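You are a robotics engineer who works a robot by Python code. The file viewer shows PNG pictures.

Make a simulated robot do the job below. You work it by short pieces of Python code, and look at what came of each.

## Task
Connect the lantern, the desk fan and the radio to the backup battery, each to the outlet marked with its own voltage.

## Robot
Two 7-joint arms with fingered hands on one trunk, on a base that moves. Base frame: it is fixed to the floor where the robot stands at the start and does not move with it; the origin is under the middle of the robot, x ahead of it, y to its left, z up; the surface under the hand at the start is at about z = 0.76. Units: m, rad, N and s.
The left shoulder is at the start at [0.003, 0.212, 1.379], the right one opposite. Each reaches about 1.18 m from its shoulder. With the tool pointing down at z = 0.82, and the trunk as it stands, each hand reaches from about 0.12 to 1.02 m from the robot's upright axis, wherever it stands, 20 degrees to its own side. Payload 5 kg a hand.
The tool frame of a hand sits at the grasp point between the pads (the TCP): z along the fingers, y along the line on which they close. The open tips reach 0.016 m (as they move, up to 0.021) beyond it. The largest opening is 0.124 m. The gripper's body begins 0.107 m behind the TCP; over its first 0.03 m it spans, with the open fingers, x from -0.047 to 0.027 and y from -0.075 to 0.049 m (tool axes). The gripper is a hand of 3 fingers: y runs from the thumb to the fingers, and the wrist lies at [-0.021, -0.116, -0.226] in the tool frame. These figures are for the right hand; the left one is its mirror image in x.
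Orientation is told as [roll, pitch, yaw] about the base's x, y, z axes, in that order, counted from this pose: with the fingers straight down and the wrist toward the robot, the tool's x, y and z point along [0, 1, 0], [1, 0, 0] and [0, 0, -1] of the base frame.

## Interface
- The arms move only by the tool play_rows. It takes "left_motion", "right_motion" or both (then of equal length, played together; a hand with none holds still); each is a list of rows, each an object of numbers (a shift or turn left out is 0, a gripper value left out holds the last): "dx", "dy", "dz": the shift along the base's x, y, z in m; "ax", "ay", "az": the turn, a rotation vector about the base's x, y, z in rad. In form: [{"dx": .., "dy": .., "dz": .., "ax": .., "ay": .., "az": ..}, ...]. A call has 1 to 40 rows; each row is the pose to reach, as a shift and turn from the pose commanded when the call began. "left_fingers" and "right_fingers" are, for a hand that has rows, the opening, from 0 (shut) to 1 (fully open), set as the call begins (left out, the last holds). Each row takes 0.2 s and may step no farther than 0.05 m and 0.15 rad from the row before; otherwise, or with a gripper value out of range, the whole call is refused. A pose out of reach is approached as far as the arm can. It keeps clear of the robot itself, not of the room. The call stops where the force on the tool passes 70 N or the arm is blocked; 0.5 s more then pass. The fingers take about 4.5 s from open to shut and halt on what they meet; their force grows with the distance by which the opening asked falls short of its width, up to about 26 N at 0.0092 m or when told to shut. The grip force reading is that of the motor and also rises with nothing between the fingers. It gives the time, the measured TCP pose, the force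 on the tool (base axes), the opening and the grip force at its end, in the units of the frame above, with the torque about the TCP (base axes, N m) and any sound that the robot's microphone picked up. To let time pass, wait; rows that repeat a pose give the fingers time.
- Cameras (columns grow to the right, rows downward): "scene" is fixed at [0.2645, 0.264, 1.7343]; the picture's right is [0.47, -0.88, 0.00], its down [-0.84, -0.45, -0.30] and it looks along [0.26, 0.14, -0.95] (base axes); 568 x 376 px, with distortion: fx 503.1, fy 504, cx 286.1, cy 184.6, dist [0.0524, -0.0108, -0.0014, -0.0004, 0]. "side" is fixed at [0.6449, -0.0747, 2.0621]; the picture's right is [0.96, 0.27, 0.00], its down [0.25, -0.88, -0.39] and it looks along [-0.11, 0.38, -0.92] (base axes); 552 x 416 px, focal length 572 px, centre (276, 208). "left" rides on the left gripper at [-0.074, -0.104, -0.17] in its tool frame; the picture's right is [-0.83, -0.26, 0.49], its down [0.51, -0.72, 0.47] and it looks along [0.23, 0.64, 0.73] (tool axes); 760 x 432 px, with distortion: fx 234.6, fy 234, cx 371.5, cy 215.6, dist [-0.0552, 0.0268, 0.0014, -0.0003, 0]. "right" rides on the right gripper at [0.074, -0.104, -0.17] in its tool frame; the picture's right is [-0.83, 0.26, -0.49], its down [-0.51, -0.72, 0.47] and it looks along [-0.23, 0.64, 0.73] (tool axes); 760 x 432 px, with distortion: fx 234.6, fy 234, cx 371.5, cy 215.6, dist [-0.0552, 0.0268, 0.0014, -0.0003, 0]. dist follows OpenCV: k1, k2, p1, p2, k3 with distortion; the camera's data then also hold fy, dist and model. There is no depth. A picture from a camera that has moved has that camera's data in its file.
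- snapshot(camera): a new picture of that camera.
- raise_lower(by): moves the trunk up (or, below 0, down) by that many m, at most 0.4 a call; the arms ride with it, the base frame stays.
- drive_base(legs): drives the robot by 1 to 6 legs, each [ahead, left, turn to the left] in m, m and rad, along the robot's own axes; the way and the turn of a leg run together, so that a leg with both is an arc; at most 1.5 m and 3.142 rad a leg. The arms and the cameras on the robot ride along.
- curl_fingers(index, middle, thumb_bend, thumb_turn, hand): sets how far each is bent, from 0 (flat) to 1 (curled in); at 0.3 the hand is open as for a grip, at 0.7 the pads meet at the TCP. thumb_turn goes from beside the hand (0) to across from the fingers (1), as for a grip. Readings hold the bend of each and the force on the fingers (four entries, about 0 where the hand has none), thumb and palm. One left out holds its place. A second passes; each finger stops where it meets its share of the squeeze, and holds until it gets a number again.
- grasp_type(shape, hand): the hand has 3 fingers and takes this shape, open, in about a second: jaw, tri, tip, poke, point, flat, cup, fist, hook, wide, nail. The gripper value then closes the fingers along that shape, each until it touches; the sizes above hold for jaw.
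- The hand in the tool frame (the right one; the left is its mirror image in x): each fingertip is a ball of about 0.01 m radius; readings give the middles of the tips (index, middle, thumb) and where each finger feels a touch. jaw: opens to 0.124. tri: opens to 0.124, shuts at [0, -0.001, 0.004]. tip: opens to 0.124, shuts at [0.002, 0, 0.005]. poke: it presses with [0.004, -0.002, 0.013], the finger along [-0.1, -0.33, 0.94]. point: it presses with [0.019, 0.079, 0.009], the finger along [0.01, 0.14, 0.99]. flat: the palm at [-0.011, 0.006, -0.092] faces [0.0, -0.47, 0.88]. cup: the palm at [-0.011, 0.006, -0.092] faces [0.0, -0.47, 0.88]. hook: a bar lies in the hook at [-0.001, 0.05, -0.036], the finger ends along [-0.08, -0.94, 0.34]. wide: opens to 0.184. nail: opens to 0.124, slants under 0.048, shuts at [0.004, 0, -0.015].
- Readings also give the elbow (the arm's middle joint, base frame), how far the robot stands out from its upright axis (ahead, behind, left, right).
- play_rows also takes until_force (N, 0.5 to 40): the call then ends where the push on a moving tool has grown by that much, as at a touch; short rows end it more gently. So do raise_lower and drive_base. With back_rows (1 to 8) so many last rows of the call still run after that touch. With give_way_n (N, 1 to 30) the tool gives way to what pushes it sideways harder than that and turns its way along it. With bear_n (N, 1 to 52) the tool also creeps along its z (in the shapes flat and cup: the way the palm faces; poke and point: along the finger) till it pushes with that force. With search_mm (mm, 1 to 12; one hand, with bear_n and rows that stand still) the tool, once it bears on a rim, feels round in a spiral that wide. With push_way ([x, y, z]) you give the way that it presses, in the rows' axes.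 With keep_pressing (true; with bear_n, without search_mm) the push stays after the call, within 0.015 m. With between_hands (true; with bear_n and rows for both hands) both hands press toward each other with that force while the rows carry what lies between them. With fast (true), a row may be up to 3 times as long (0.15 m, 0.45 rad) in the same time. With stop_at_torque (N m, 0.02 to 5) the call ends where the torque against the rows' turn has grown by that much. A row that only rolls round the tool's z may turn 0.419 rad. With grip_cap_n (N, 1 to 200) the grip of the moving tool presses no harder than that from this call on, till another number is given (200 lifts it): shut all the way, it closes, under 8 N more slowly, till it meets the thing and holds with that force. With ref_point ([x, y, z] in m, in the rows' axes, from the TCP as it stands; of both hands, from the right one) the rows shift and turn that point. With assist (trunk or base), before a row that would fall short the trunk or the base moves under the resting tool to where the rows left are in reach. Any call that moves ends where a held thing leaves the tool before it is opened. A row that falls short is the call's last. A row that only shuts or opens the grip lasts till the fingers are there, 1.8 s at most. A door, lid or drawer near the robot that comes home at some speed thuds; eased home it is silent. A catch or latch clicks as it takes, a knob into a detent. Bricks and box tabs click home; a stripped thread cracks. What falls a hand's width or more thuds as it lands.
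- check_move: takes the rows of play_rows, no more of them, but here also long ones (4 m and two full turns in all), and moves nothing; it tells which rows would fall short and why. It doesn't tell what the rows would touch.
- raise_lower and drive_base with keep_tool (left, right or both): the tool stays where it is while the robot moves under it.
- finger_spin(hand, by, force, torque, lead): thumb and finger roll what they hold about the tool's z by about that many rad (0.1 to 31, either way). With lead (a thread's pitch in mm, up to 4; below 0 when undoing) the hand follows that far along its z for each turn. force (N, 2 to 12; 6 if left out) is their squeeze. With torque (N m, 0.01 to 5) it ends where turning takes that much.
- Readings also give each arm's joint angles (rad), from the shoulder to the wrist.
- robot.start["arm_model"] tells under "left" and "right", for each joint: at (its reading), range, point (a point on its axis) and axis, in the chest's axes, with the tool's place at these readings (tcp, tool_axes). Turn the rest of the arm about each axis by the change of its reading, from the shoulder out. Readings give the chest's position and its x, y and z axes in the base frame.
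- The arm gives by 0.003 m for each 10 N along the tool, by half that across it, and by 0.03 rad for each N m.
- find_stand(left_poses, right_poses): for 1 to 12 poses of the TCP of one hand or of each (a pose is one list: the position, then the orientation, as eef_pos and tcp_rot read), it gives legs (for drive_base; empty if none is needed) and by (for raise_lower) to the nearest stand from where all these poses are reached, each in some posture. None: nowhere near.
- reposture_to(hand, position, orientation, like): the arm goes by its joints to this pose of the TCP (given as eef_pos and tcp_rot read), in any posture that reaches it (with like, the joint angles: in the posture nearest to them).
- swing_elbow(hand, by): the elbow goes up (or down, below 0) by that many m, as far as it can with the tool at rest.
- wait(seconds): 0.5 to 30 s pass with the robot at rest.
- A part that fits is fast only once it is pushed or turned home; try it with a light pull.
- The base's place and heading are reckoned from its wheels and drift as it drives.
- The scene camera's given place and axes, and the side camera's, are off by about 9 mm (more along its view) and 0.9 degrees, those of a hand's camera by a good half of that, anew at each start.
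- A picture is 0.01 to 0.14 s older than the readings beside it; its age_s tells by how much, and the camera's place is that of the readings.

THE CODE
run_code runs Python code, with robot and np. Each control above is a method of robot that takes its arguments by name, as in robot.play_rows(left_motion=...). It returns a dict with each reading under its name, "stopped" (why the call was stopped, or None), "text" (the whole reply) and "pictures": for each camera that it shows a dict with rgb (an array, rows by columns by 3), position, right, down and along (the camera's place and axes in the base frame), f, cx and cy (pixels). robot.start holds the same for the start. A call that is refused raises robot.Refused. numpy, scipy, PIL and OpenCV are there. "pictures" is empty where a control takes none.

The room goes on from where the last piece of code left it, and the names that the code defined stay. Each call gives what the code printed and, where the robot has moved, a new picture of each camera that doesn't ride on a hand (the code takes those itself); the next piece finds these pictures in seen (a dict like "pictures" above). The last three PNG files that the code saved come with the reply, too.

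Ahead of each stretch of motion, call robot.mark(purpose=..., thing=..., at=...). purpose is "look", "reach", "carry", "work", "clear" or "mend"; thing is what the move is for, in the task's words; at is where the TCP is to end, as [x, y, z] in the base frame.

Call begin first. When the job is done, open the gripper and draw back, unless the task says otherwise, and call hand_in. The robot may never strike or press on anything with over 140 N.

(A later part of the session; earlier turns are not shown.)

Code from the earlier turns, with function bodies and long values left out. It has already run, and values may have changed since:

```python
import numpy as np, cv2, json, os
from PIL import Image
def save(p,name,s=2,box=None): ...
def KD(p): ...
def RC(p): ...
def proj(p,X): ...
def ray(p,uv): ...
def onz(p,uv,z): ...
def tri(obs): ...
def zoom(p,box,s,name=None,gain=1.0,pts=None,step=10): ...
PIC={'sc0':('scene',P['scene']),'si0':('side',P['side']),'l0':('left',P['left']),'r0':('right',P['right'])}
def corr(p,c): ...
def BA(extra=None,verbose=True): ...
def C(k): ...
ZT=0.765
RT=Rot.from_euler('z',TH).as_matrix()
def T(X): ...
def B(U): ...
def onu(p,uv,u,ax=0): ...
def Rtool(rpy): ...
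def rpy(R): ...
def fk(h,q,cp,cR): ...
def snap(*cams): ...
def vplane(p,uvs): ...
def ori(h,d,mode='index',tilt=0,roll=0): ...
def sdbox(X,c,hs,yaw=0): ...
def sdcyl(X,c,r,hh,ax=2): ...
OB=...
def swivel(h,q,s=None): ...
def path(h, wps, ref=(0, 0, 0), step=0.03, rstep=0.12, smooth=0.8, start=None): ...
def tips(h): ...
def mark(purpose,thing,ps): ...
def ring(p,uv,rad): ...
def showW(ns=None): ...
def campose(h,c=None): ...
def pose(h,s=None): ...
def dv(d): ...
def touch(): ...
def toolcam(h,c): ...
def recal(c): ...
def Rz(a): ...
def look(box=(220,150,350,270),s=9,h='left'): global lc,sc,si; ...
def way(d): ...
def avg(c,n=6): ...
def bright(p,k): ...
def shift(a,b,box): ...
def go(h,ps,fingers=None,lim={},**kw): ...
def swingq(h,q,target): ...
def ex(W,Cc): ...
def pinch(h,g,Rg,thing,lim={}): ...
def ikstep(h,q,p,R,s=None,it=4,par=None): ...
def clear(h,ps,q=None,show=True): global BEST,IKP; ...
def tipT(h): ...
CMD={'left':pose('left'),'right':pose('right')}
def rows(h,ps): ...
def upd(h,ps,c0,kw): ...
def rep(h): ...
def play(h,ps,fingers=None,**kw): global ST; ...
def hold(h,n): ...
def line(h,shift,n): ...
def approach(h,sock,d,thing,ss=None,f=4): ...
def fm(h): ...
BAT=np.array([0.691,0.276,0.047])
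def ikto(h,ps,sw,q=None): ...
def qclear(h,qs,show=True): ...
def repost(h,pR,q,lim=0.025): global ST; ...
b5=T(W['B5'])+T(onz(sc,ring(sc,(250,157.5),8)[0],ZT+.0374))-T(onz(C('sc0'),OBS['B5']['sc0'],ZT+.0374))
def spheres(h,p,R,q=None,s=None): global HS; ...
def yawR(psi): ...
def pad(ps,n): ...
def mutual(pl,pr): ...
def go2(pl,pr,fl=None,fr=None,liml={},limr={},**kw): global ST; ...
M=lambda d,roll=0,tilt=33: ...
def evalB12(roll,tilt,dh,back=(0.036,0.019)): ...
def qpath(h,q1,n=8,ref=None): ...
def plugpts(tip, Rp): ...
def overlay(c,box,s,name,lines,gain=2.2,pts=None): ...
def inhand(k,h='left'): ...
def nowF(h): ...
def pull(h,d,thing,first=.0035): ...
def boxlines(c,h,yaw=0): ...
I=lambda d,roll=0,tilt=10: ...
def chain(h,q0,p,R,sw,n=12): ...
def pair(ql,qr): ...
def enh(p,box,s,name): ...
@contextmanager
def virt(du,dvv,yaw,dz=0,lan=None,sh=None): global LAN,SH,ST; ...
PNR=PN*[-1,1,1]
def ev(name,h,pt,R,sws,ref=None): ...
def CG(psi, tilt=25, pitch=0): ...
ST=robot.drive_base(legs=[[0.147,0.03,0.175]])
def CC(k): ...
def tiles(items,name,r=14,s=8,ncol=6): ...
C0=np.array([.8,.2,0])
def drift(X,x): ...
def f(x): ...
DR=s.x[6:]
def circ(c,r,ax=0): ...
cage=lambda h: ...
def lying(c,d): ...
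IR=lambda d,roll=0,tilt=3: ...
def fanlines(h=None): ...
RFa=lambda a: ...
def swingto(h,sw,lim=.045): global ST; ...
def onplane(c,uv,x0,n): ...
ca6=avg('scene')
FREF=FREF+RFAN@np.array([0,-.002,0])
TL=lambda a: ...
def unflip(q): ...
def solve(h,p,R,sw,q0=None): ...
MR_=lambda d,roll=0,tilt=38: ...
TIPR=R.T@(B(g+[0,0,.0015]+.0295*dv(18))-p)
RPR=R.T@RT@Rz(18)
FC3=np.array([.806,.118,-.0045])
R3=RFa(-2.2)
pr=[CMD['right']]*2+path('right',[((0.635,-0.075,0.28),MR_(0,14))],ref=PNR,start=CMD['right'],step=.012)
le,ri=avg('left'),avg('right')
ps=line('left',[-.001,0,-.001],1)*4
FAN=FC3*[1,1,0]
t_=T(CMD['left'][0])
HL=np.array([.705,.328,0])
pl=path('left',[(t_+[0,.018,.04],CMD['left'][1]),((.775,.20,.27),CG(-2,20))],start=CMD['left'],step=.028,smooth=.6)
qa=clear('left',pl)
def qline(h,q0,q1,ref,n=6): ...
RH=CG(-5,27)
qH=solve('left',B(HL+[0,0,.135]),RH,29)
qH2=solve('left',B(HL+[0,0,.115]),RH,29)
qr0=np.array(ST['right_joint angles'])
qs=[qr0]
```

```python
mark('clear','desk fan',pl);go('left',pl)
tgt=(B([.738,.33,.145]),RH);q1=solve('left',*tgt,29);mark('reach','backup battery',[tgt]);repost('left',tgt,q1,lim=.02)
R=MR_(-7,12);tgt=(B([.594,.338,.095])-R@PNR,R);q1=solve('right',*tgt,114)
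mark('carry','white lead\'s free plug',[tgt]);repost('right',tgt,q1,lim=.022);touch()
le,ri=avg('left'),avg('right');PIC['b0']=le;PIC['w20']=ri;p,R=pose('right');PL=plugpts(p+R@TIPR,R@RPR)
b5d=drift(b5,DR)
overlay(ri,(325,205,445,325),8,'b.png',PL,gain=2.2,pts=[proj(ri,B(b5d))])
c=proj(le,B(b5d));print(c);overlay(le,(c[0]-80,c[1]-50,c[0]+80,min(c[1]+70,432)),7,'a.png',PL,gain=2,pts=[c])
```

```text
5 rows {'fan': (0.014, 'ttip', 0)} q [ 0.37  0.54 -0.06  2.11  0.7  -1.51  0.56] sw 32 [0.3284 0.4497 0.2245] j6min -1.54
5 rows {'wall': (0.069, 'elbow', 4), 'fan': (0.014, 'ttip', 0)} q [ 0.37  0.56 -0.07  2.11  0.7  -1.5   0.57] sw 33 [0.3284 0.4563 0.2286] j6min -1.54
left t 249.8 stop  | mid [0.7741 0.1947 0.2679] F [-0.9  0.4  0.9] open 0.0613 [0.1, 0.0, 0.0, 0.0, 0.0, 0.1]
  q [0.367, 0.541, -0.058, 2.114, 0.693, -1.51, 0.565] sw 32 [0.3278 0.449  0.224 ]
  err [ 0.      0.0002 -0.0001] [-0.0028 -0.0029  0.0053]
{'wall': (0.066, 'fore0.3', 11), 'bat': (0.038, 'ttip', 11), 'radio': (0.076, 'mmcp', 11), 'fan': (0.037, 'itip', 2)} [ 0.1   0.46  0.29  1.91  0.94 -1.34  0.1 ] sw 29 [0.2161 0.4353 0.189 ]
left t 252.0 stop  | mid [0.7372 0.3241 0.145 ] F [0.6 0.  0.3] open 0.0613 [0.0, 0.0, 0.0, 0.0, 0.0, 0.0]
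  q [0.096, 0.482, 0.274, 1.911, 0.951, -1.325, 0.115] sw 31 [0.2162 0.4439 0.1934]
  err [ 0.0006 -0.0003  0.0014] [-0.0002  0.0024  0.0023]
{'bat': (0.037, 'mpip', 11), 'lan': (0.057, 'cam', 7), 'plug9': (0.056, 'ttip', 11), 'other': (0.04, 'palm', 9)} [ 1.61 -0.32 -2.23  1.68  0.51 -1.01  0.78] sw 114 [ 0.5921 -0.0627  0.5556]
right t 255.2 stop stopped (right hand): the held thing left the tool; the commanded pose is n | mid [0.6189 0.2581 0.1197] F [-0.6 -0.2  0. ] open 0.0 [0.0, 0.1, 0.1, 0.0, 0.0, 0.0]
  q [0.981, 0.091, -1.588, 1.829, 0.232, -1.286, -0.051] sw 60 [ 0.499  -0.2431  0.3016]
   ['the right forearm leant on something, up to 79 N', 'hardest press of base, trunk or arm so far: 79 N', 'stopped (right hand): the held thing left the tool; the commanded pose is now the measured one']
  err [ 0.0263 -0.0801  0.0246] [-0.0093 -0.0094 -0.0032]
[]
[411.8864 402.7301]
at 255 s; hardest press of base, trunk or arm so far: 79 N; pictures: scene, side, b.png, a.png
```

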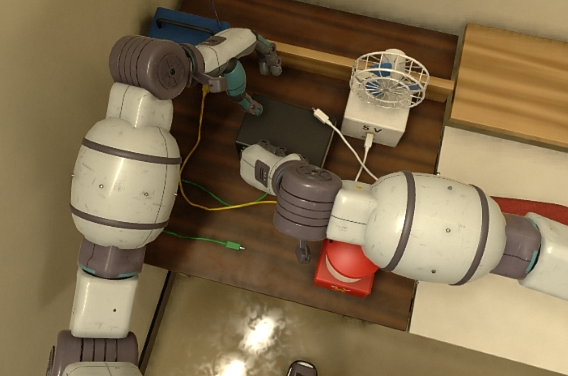

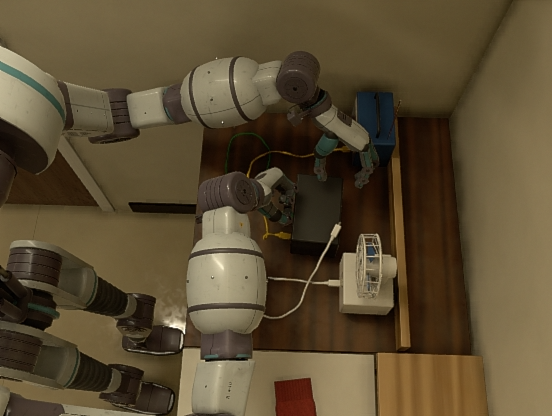

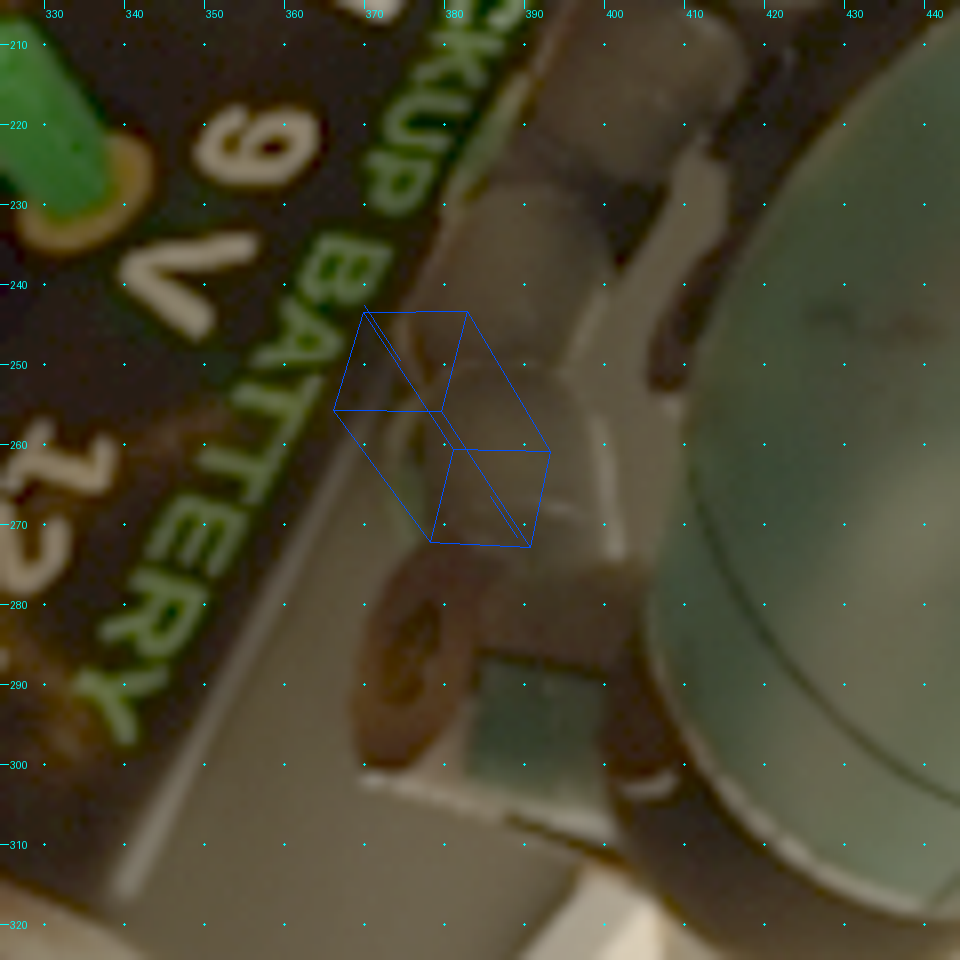

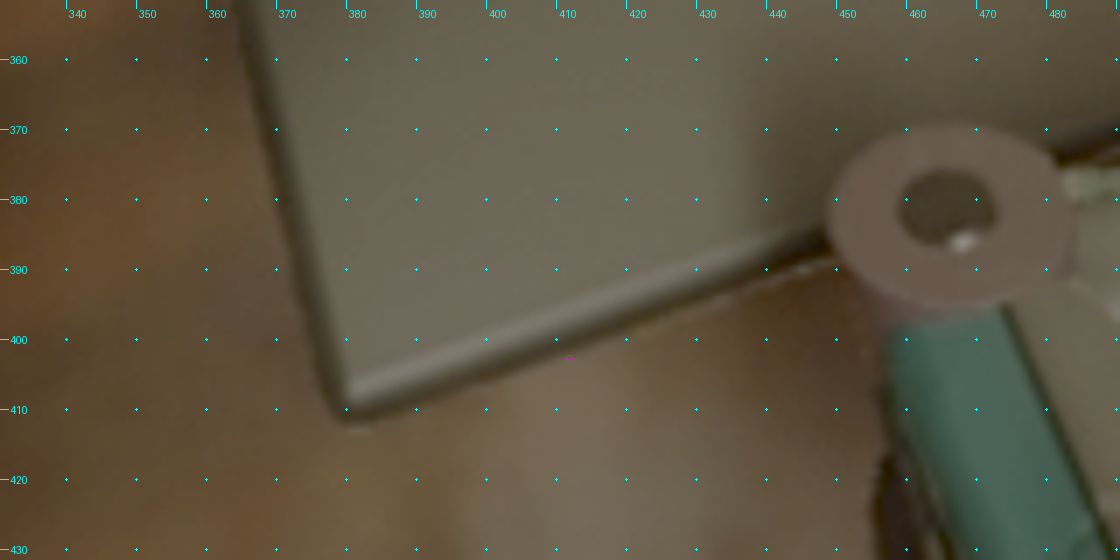

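```python
print(ST['text'])
qclear('right',[np.array(ST['right_joint angles'])])
sa8,ca8=avg('side'),avg('scene')
zoom(le,(250,100,760,432),3,'a.png',gain=1.6)
zoom(ri,(0,0,760,432),2,'b.png',gain=1.6)
Image.fromarray(np.hstack([np.array(zoom(c,(290,200,410,320),6,None,gain=1.2)) for c in(ca6,ca8)])).save('c.png')
```

```text
time: 255.2
left_eef_pos: [0.6359, 0.5002, 0.9121]
left_tcp_rot: [-0.472, 0.001, 0.161]
left_force: [0.3, -0.3, -0.1]
left_moment: [0.01, 0.0, 0.0]
left_opening: 0.0613
left_finger_force: 0.1
left_shape: jaw
left_bend: [0.5, 0.5, 0.5, 1.0]
left_finger forces: [0.0, 0.1, 0.0, 0.0, 0.1, 0.1]
left_fingertips: [[-0.0093, 0.0411, 0.0043], [0.0157, 0.0406, 0.0047], [0.0004, -0.0429, 0.0033]]
left_joint angles: [0.094, 0.482, 0.274, 1.909, 0.951, -1.323, 0.115]
left_elbow: [0.0992, 0.4836, 0.9602]
right_eef_pos: [0.5516, 0.4015, 0.8742]
right_tcp_rot: [-0.671, 0.22, 1.69]
right_force: [-0.5, -0.3, 0.0]
right_moment: [0.05, -0.01, 0.0]
right_opening: 0.0
right_finger_force: 16.1
right_shape: nail
right_bend: [0.76, 0.94, 0.54, 1.0]
right_finger forces: [0.0, 0.1, 0.1, 0.0, 0.0, 0.0]
right_fingertips: [[0.0073, 0.0061, -0.0147], [-0.0133, -0.005, -0.0594], [0.0027, -0.0084, -0.0172]]
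right_joint angles: [0.981, 0.091, -1.588, 1.829, 0.232, -1.286, -0.051]
right_elbow: [0.542, -0.1125, 1.065]
the right forearm leant on something, up to 79 N
trunk travel left (down, up): [-0.564, 0.0]
robot x, y, heading: [0.1469, 0.0427, 0.165]
stands out: [0.643, 0.26, 0.581, 0.295]
chest position: [0.128, 0.0386, 1.3811]
chest axes: [[0.9795, 0.1639, -0.1168], [-0.165, 0.9863, 0.0006], [0.1153, 0.0186, 0.9932]]
hardest press of base, trunk or arm so far: 79 N
stops so far: 1
stopped (right hand): the held thing left the tool; the commanded pose is now the measured one
{'bat': (0.017, 'itip', 0), 'lan': (0.004, 'fore0.5', 0), 'plug9': (0.062, 'itip', 0), 'other': (0.048, 'mpip', 0)} [ 0.98  0.09 -1.59  1.83  0.23 -1.29 -0.05] sw 60 [ 0.499  -0.2431  0.3016]
at 255 s; hardest press of base, trunk or arm so far: 79 N; pictures: a.png, b.png, c.png
```

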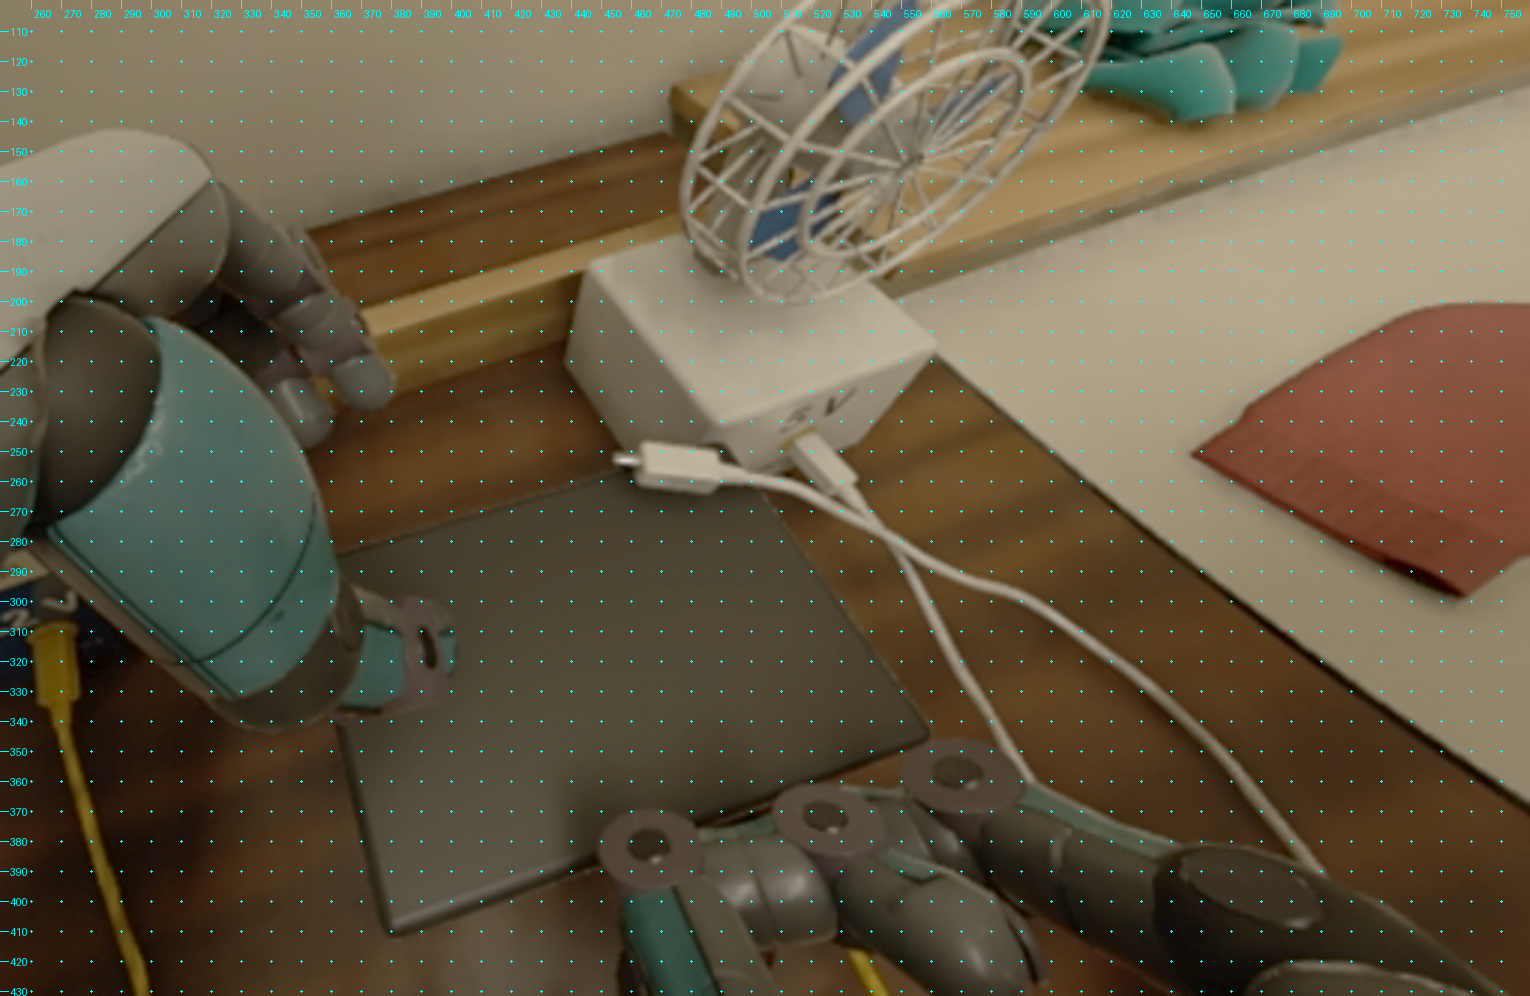

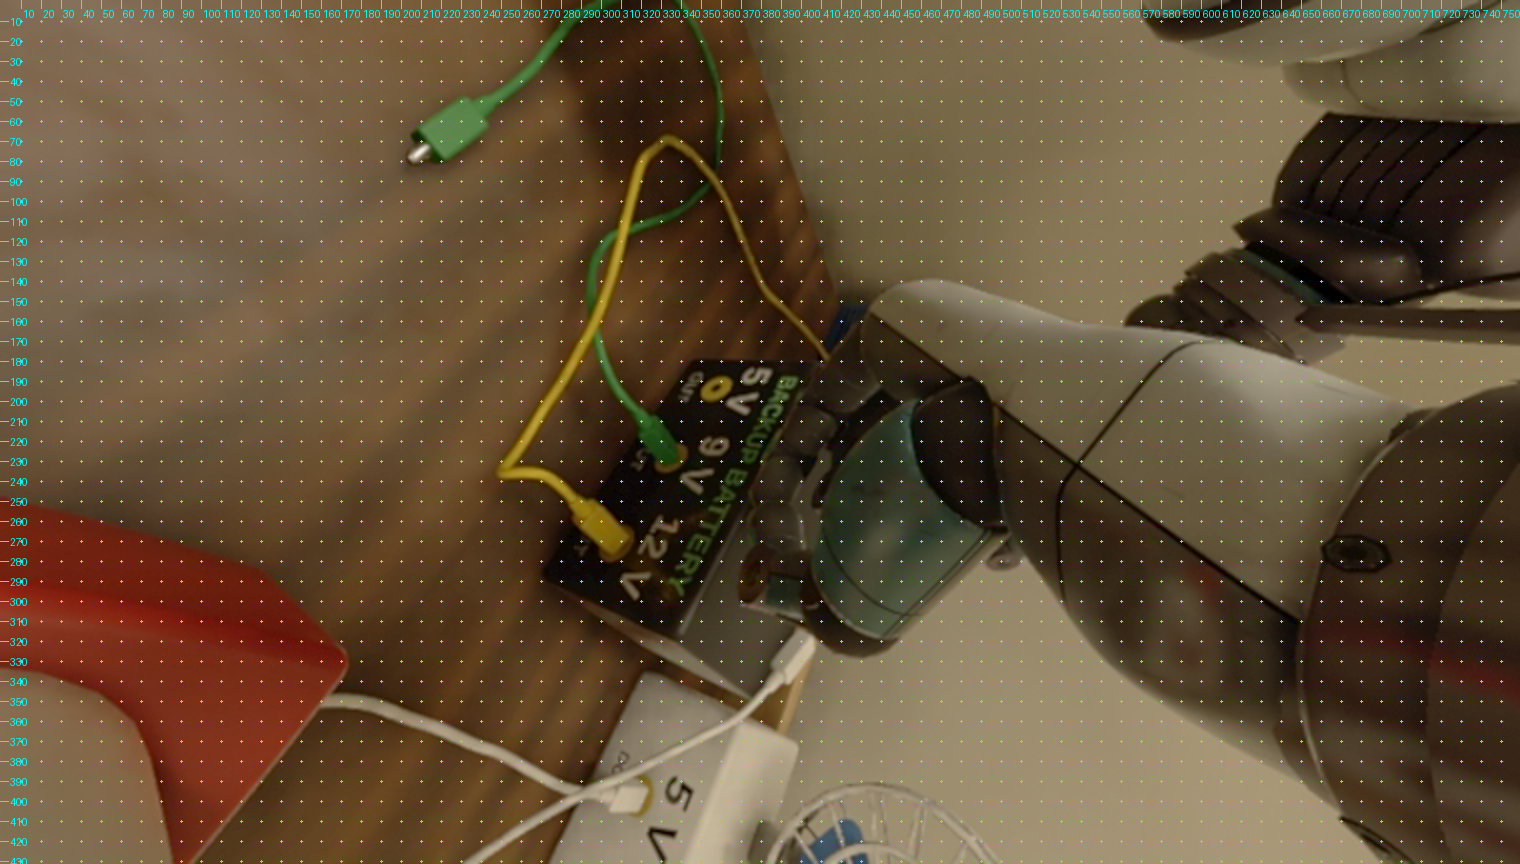

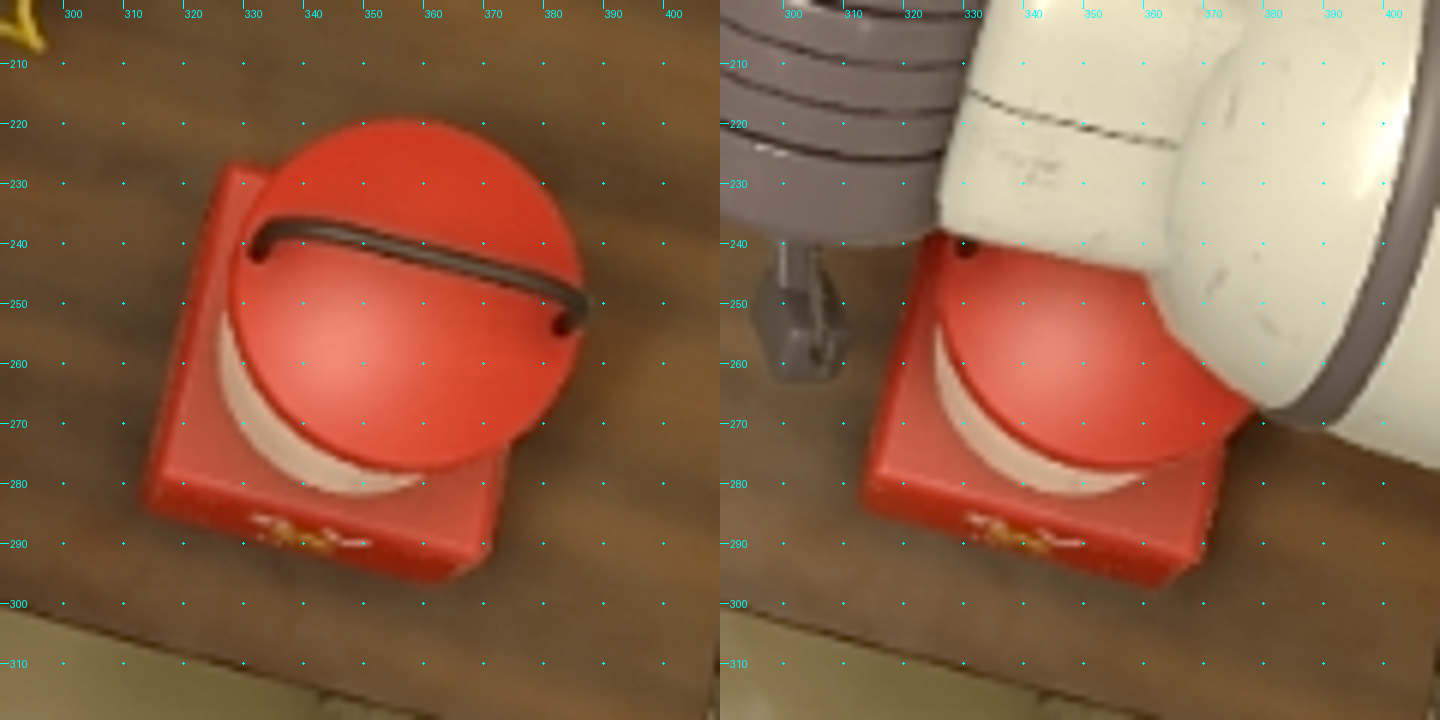

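```python
CMD['right']=pose('right')
ps=[(CMD['right'][0]+np.array([0,0,z]),CMD['right'][1]) for z in(.006,.018,.038,.06,.08,.09)]
for i in range(6):clear('right',ps[i:i+1],show=False);print(BEST['lan'])
mark('mend','lift the right arm off the lantern',ps);go('right',ps,0.19,lim=dict(lan=0.004))
def PLAN(h,ps):
    q=clear(h,ps);return q
pr=path('right',[((0.635,0.15,0.25),yawR(65)),((0.64,0.04,0.25),yawR(35))],start=CMD['right'],step=.03)
clear('right',pr)
le,ri=avg('left'),avg('right');PIC['b1']=le;PIC['w21']=ri;sa8,ca8=avg('side'),avg('scene')
zoom(le,(440,225,540,295),10,'a.png',gain=1.4);zoom(sa8,(305,205,365,265),14,'b.png',gain=1.4);zoom(ca8,(295,95,355,150),14,'c.png',gain=1.4)
```

```text
(0.008, 'fore0.5', 0)
(0.017, 'fore0.5', 0)
(0.03, 'cam', 0)
(0.042, 'fore0.3', 0)
(0.052, 'fore0.3', 0)
(0.058, 'fore0.3', 0)
6 rows {'bat': (0.022, 'itip', 0), 'lan': (0.009, 'fore0.5', 0), 'plug9': (0.068, 'itip', 0), 'other': (0.042, 'mmcp', 5)} q [ 1.06  0.07 -1.51  1.93  0.34 -1.43 -0.07] sw 60 [ 0.5256 -0.2356  0.3346] j6min -1.43
6 rows {'bat': (0.022, 'itip', 0), 'lan': (0.008, 'fore0.5', 0), 'plug9': (0.068, 'itip', 0), 'other': (0.042, 'mmcp', 5)} q [ 1.02  0.07 -1.47  1.93  0.31 -1.44 -0.12] sw 57 [ 0.5137 -0.233   0.3185] j6min -1.44
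right t 257.4 stop  | mid [0.623  0.2586 0.2095] F [ 0.2  0.3 -1.3] open 0.0253 [0.0, 0.0, 0.0, 0.0, 0.0, 0.1]
  q [1.063, 0.072, -1.51, 1.93, 0.34, -1.424, -0.07] sw 60 [ 0.5269 -0.2355  0.3371]
   ['the right forearm leant on something, up to 19 N', 'hardest press of base, trunk or arm so far: 79 N']
  err [ 0.0027 -0.0001 -0.0003] [-0.0053 -0.0005 -0.0007]
13 rows {'other': (0.041, 'mmcp', 0)} q [ 0.8   0.47 -0.98  2.23  0.57 -1.53  0.58] sw 49 [ 0.4145 -0.4185  0.2869] j6min -1.53
13 rows {'other': (0.041, 'mmcp', 0)} q [ 0.69  0.39 -0.86  2.23  0.52 -1.6   0.46] sw 40 [ 0.388  -0.3837  0.2472] j6min -1.60
at 257 s; hardest press of base, trunk or arm so far: 79 N; pictures: scene, side, a.png, b.png, c.png
```

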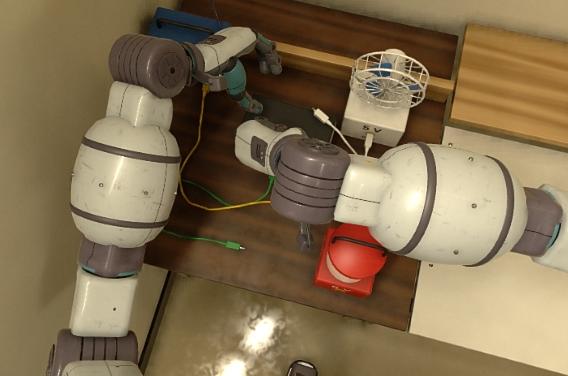

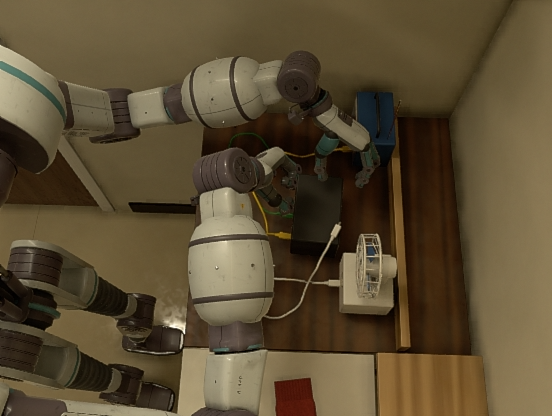

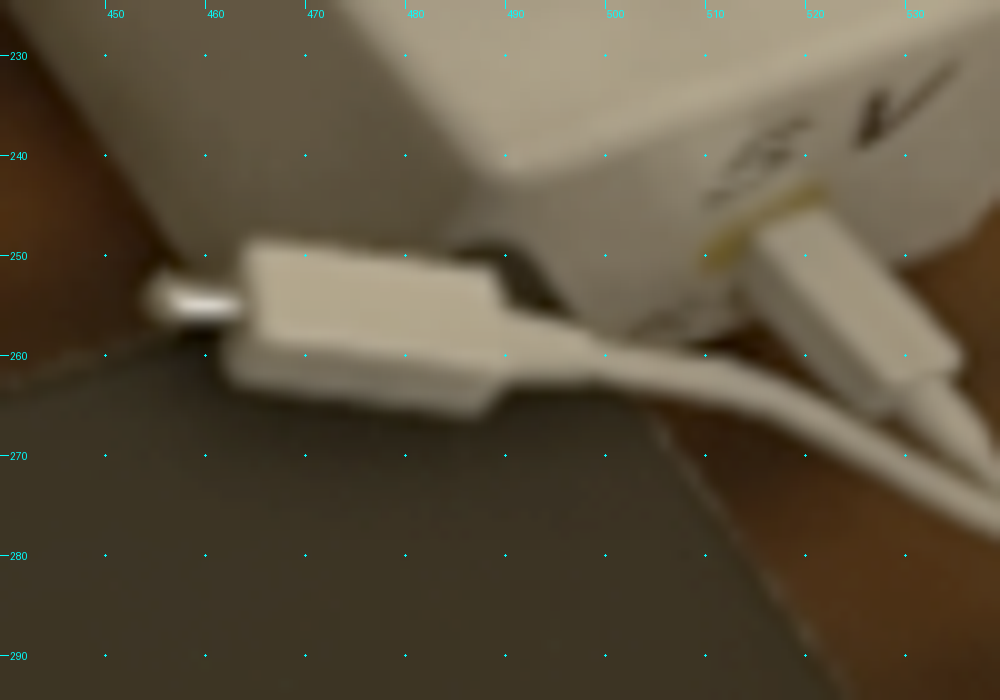

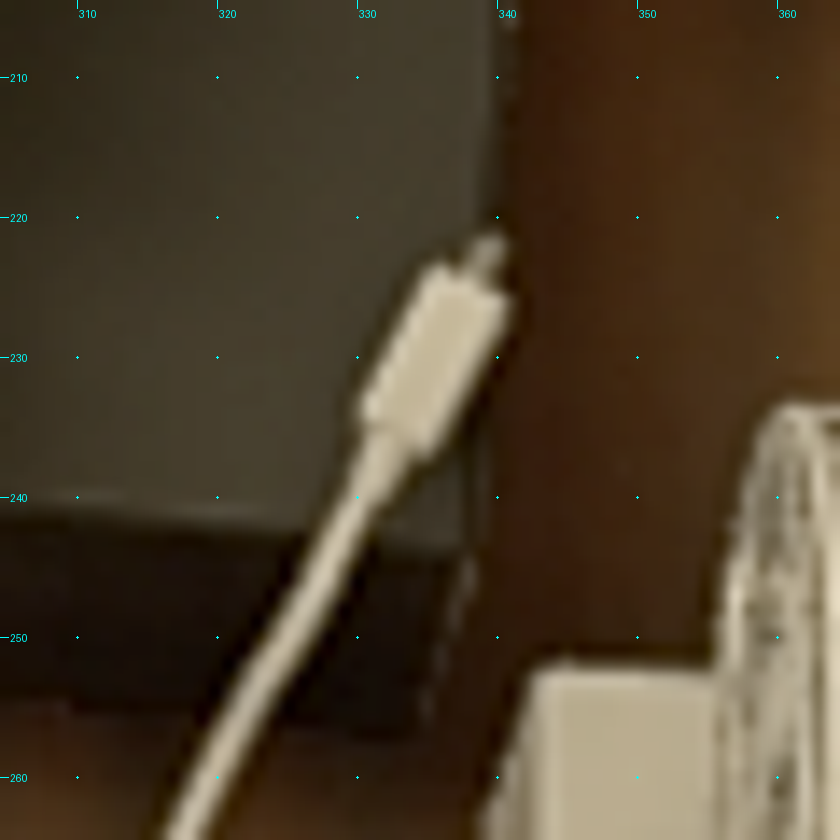

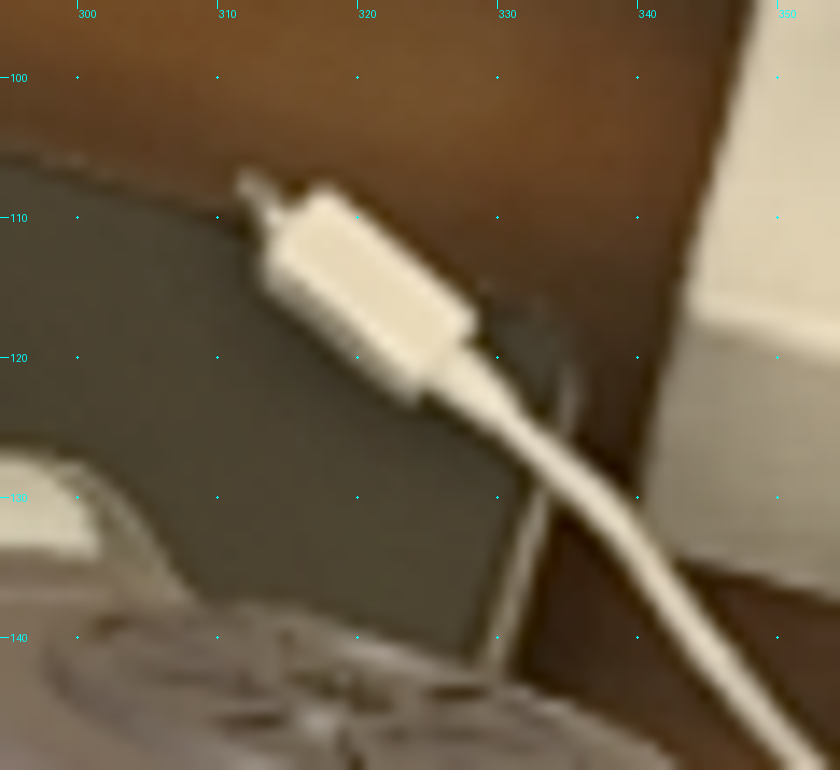

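```python
PIC['c1']=avg('scene');PIC['s1']=avg('side');PIC['l1']=avg('left');PIC['r1']=avg('right')
zoom(PIC['c1'],(0,0,568,376),2,'a.png',gain=1.5,step=50)
zoom(PIC['s1'],(0,0,552,416),2,'b.png',gain=1.5,step=50)
zoom(PIC['l1'],(0,0,760,432),2,'c.png',gain=1.5,step=50)
```

```text
at 257 s; hardest press of base, trunk or arm so far: 79 N; pictures: a.png, b.png, c.png
```

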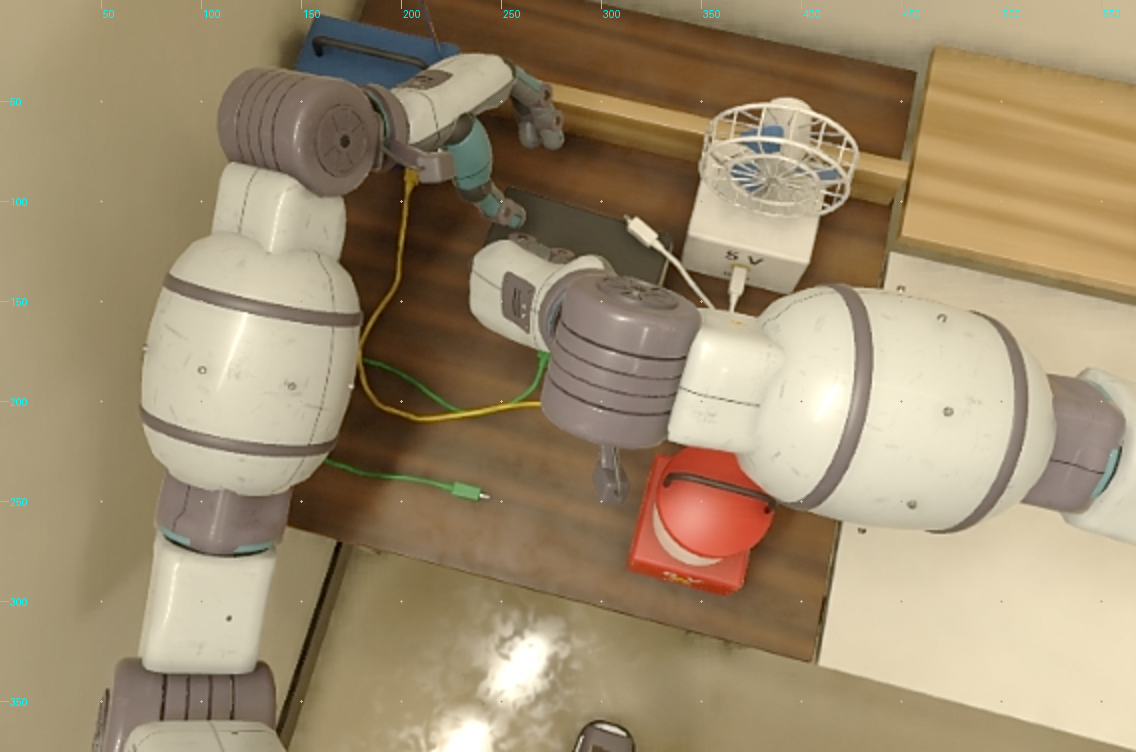

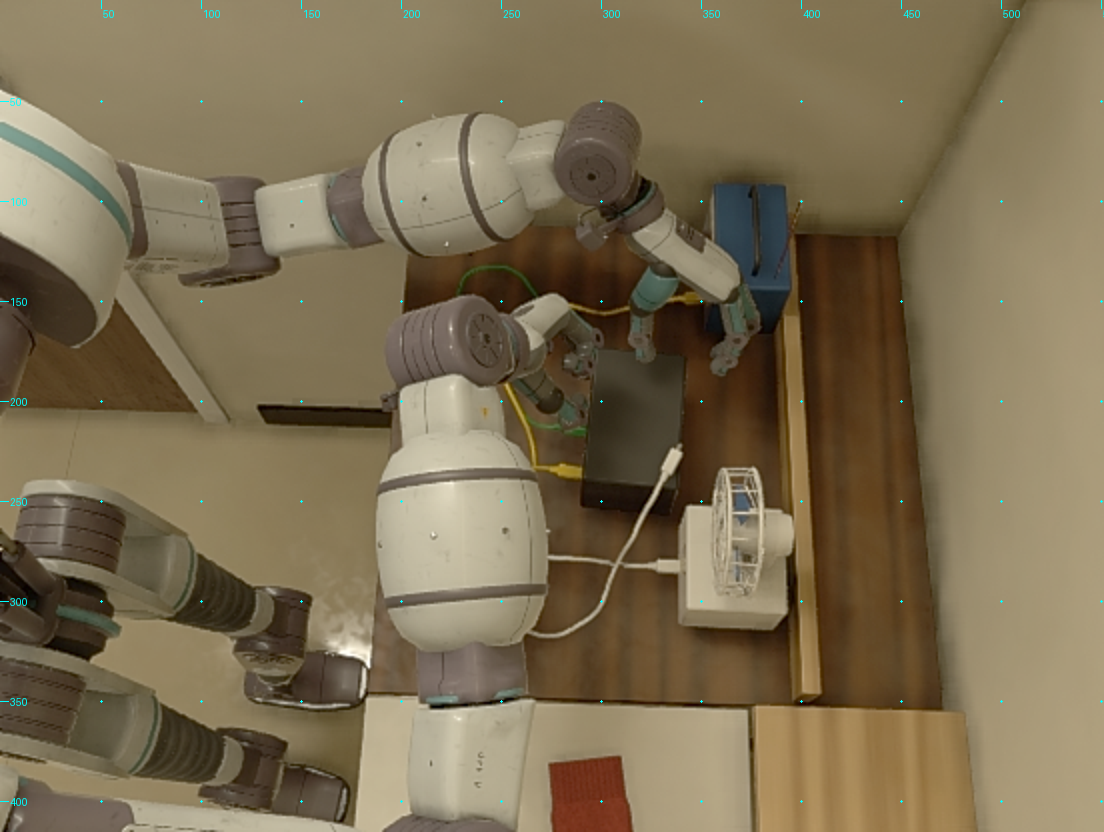

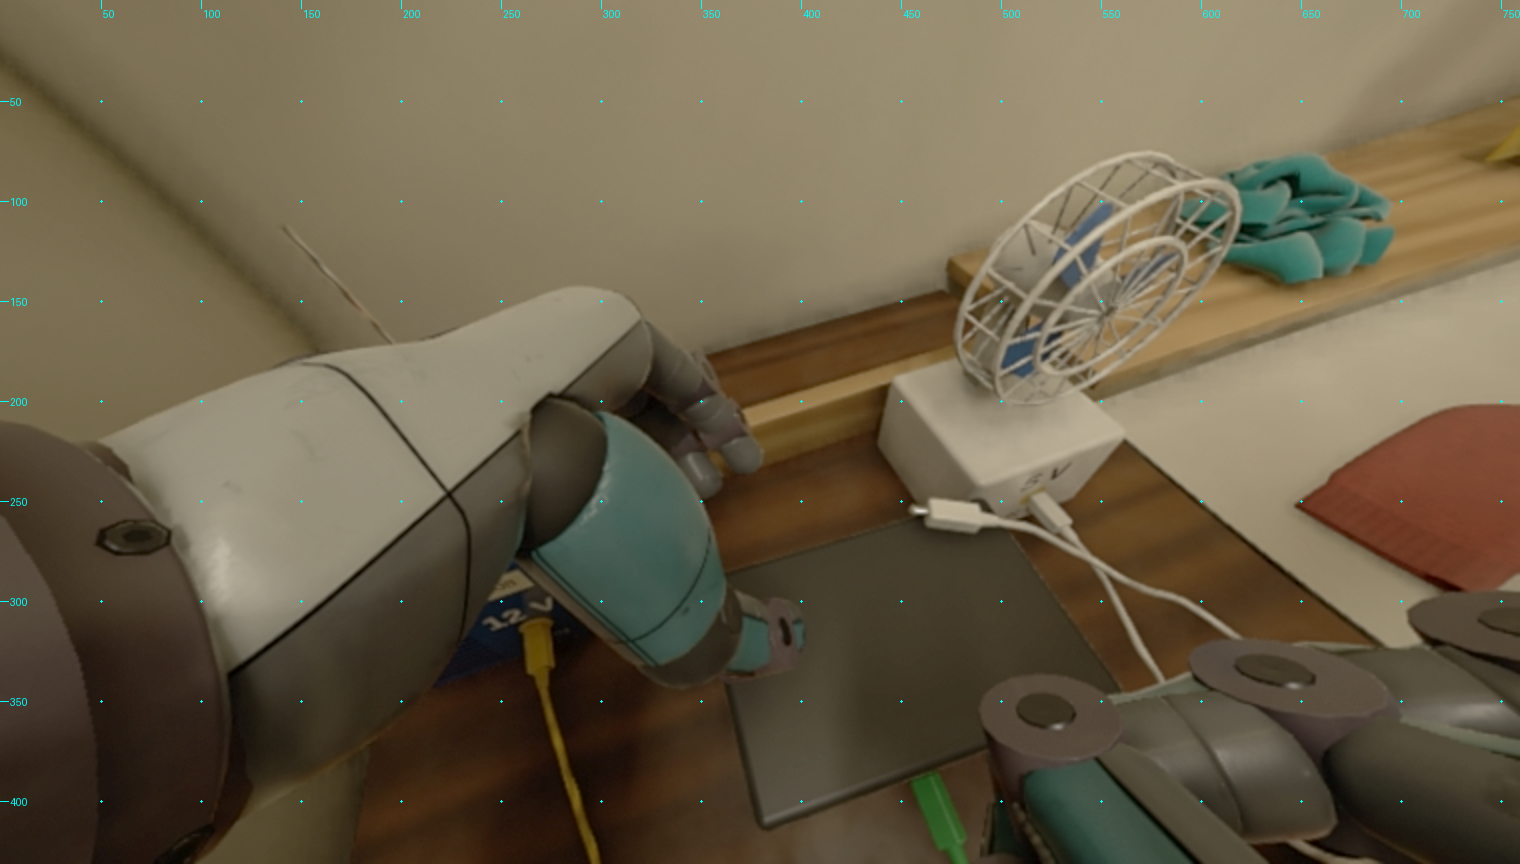

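```python
zoom(PIC['c1'],(290,90,350,145),12,'a.png',gain=1.5,step=10)
zoom(PIC['s1'],(305,200,365,260),12,'b.png',gain=1.8,step=10)
zoom(PIC['l1'],(435,230,535,290),12,'c.png',gain=1.8,step=10)
for z in (0.106,):
    for k,uvs in (('l1',[(464.5,253.5),(490,257)]),('s1',[(337.7,224.5),(332.7,235.5)]),('c1',[(315.5,110),(326.5,119.5)])):
        X=[T(onz(PIC[k],uv,ZT+z)) for uv in uvs];dd=X[0]-X[1]
        print(k,X,(X[0]+X[1])/2,np.degrees(np.arctan2(dd[1],dd[0])),np.linalg.norm(dd))
print(BAT,b5,b5d,DR,C0)
```

```text
l1 [array([0.7375, 0.2271, 0.106 ]), array([0.7236, 0.2046, 0.106 ])] [0.7305 0.2159 0.106 ] 58.148849631734414 0.02647677151199825
s1 [array([0.7353, 0.2327, 0.106 ]), array([0.7239, 0.2059, 0.106 ])] [0.7296 0.2193 0.106 ] 67.0237199941203 0.029093791835850258
c1 [array([0.7376, 0.231 , 0.106 ]), array([0.7239, 0.2065, 0.106 ])] [0.7308 0.2187 0.106 ] 60.79651567352868 0.028114451228513103
[0.691 0.276 0.047] [0.638  0.3348 0.0374] [0.6381 0.333  0.0374] [-0.0003 -0.0022 -0.0027] [0.8 0.2 0. ]
at 257 s; hardest press of base, trunk or arm so far: 79 N; pictures: a.png, b.png, c.png
```

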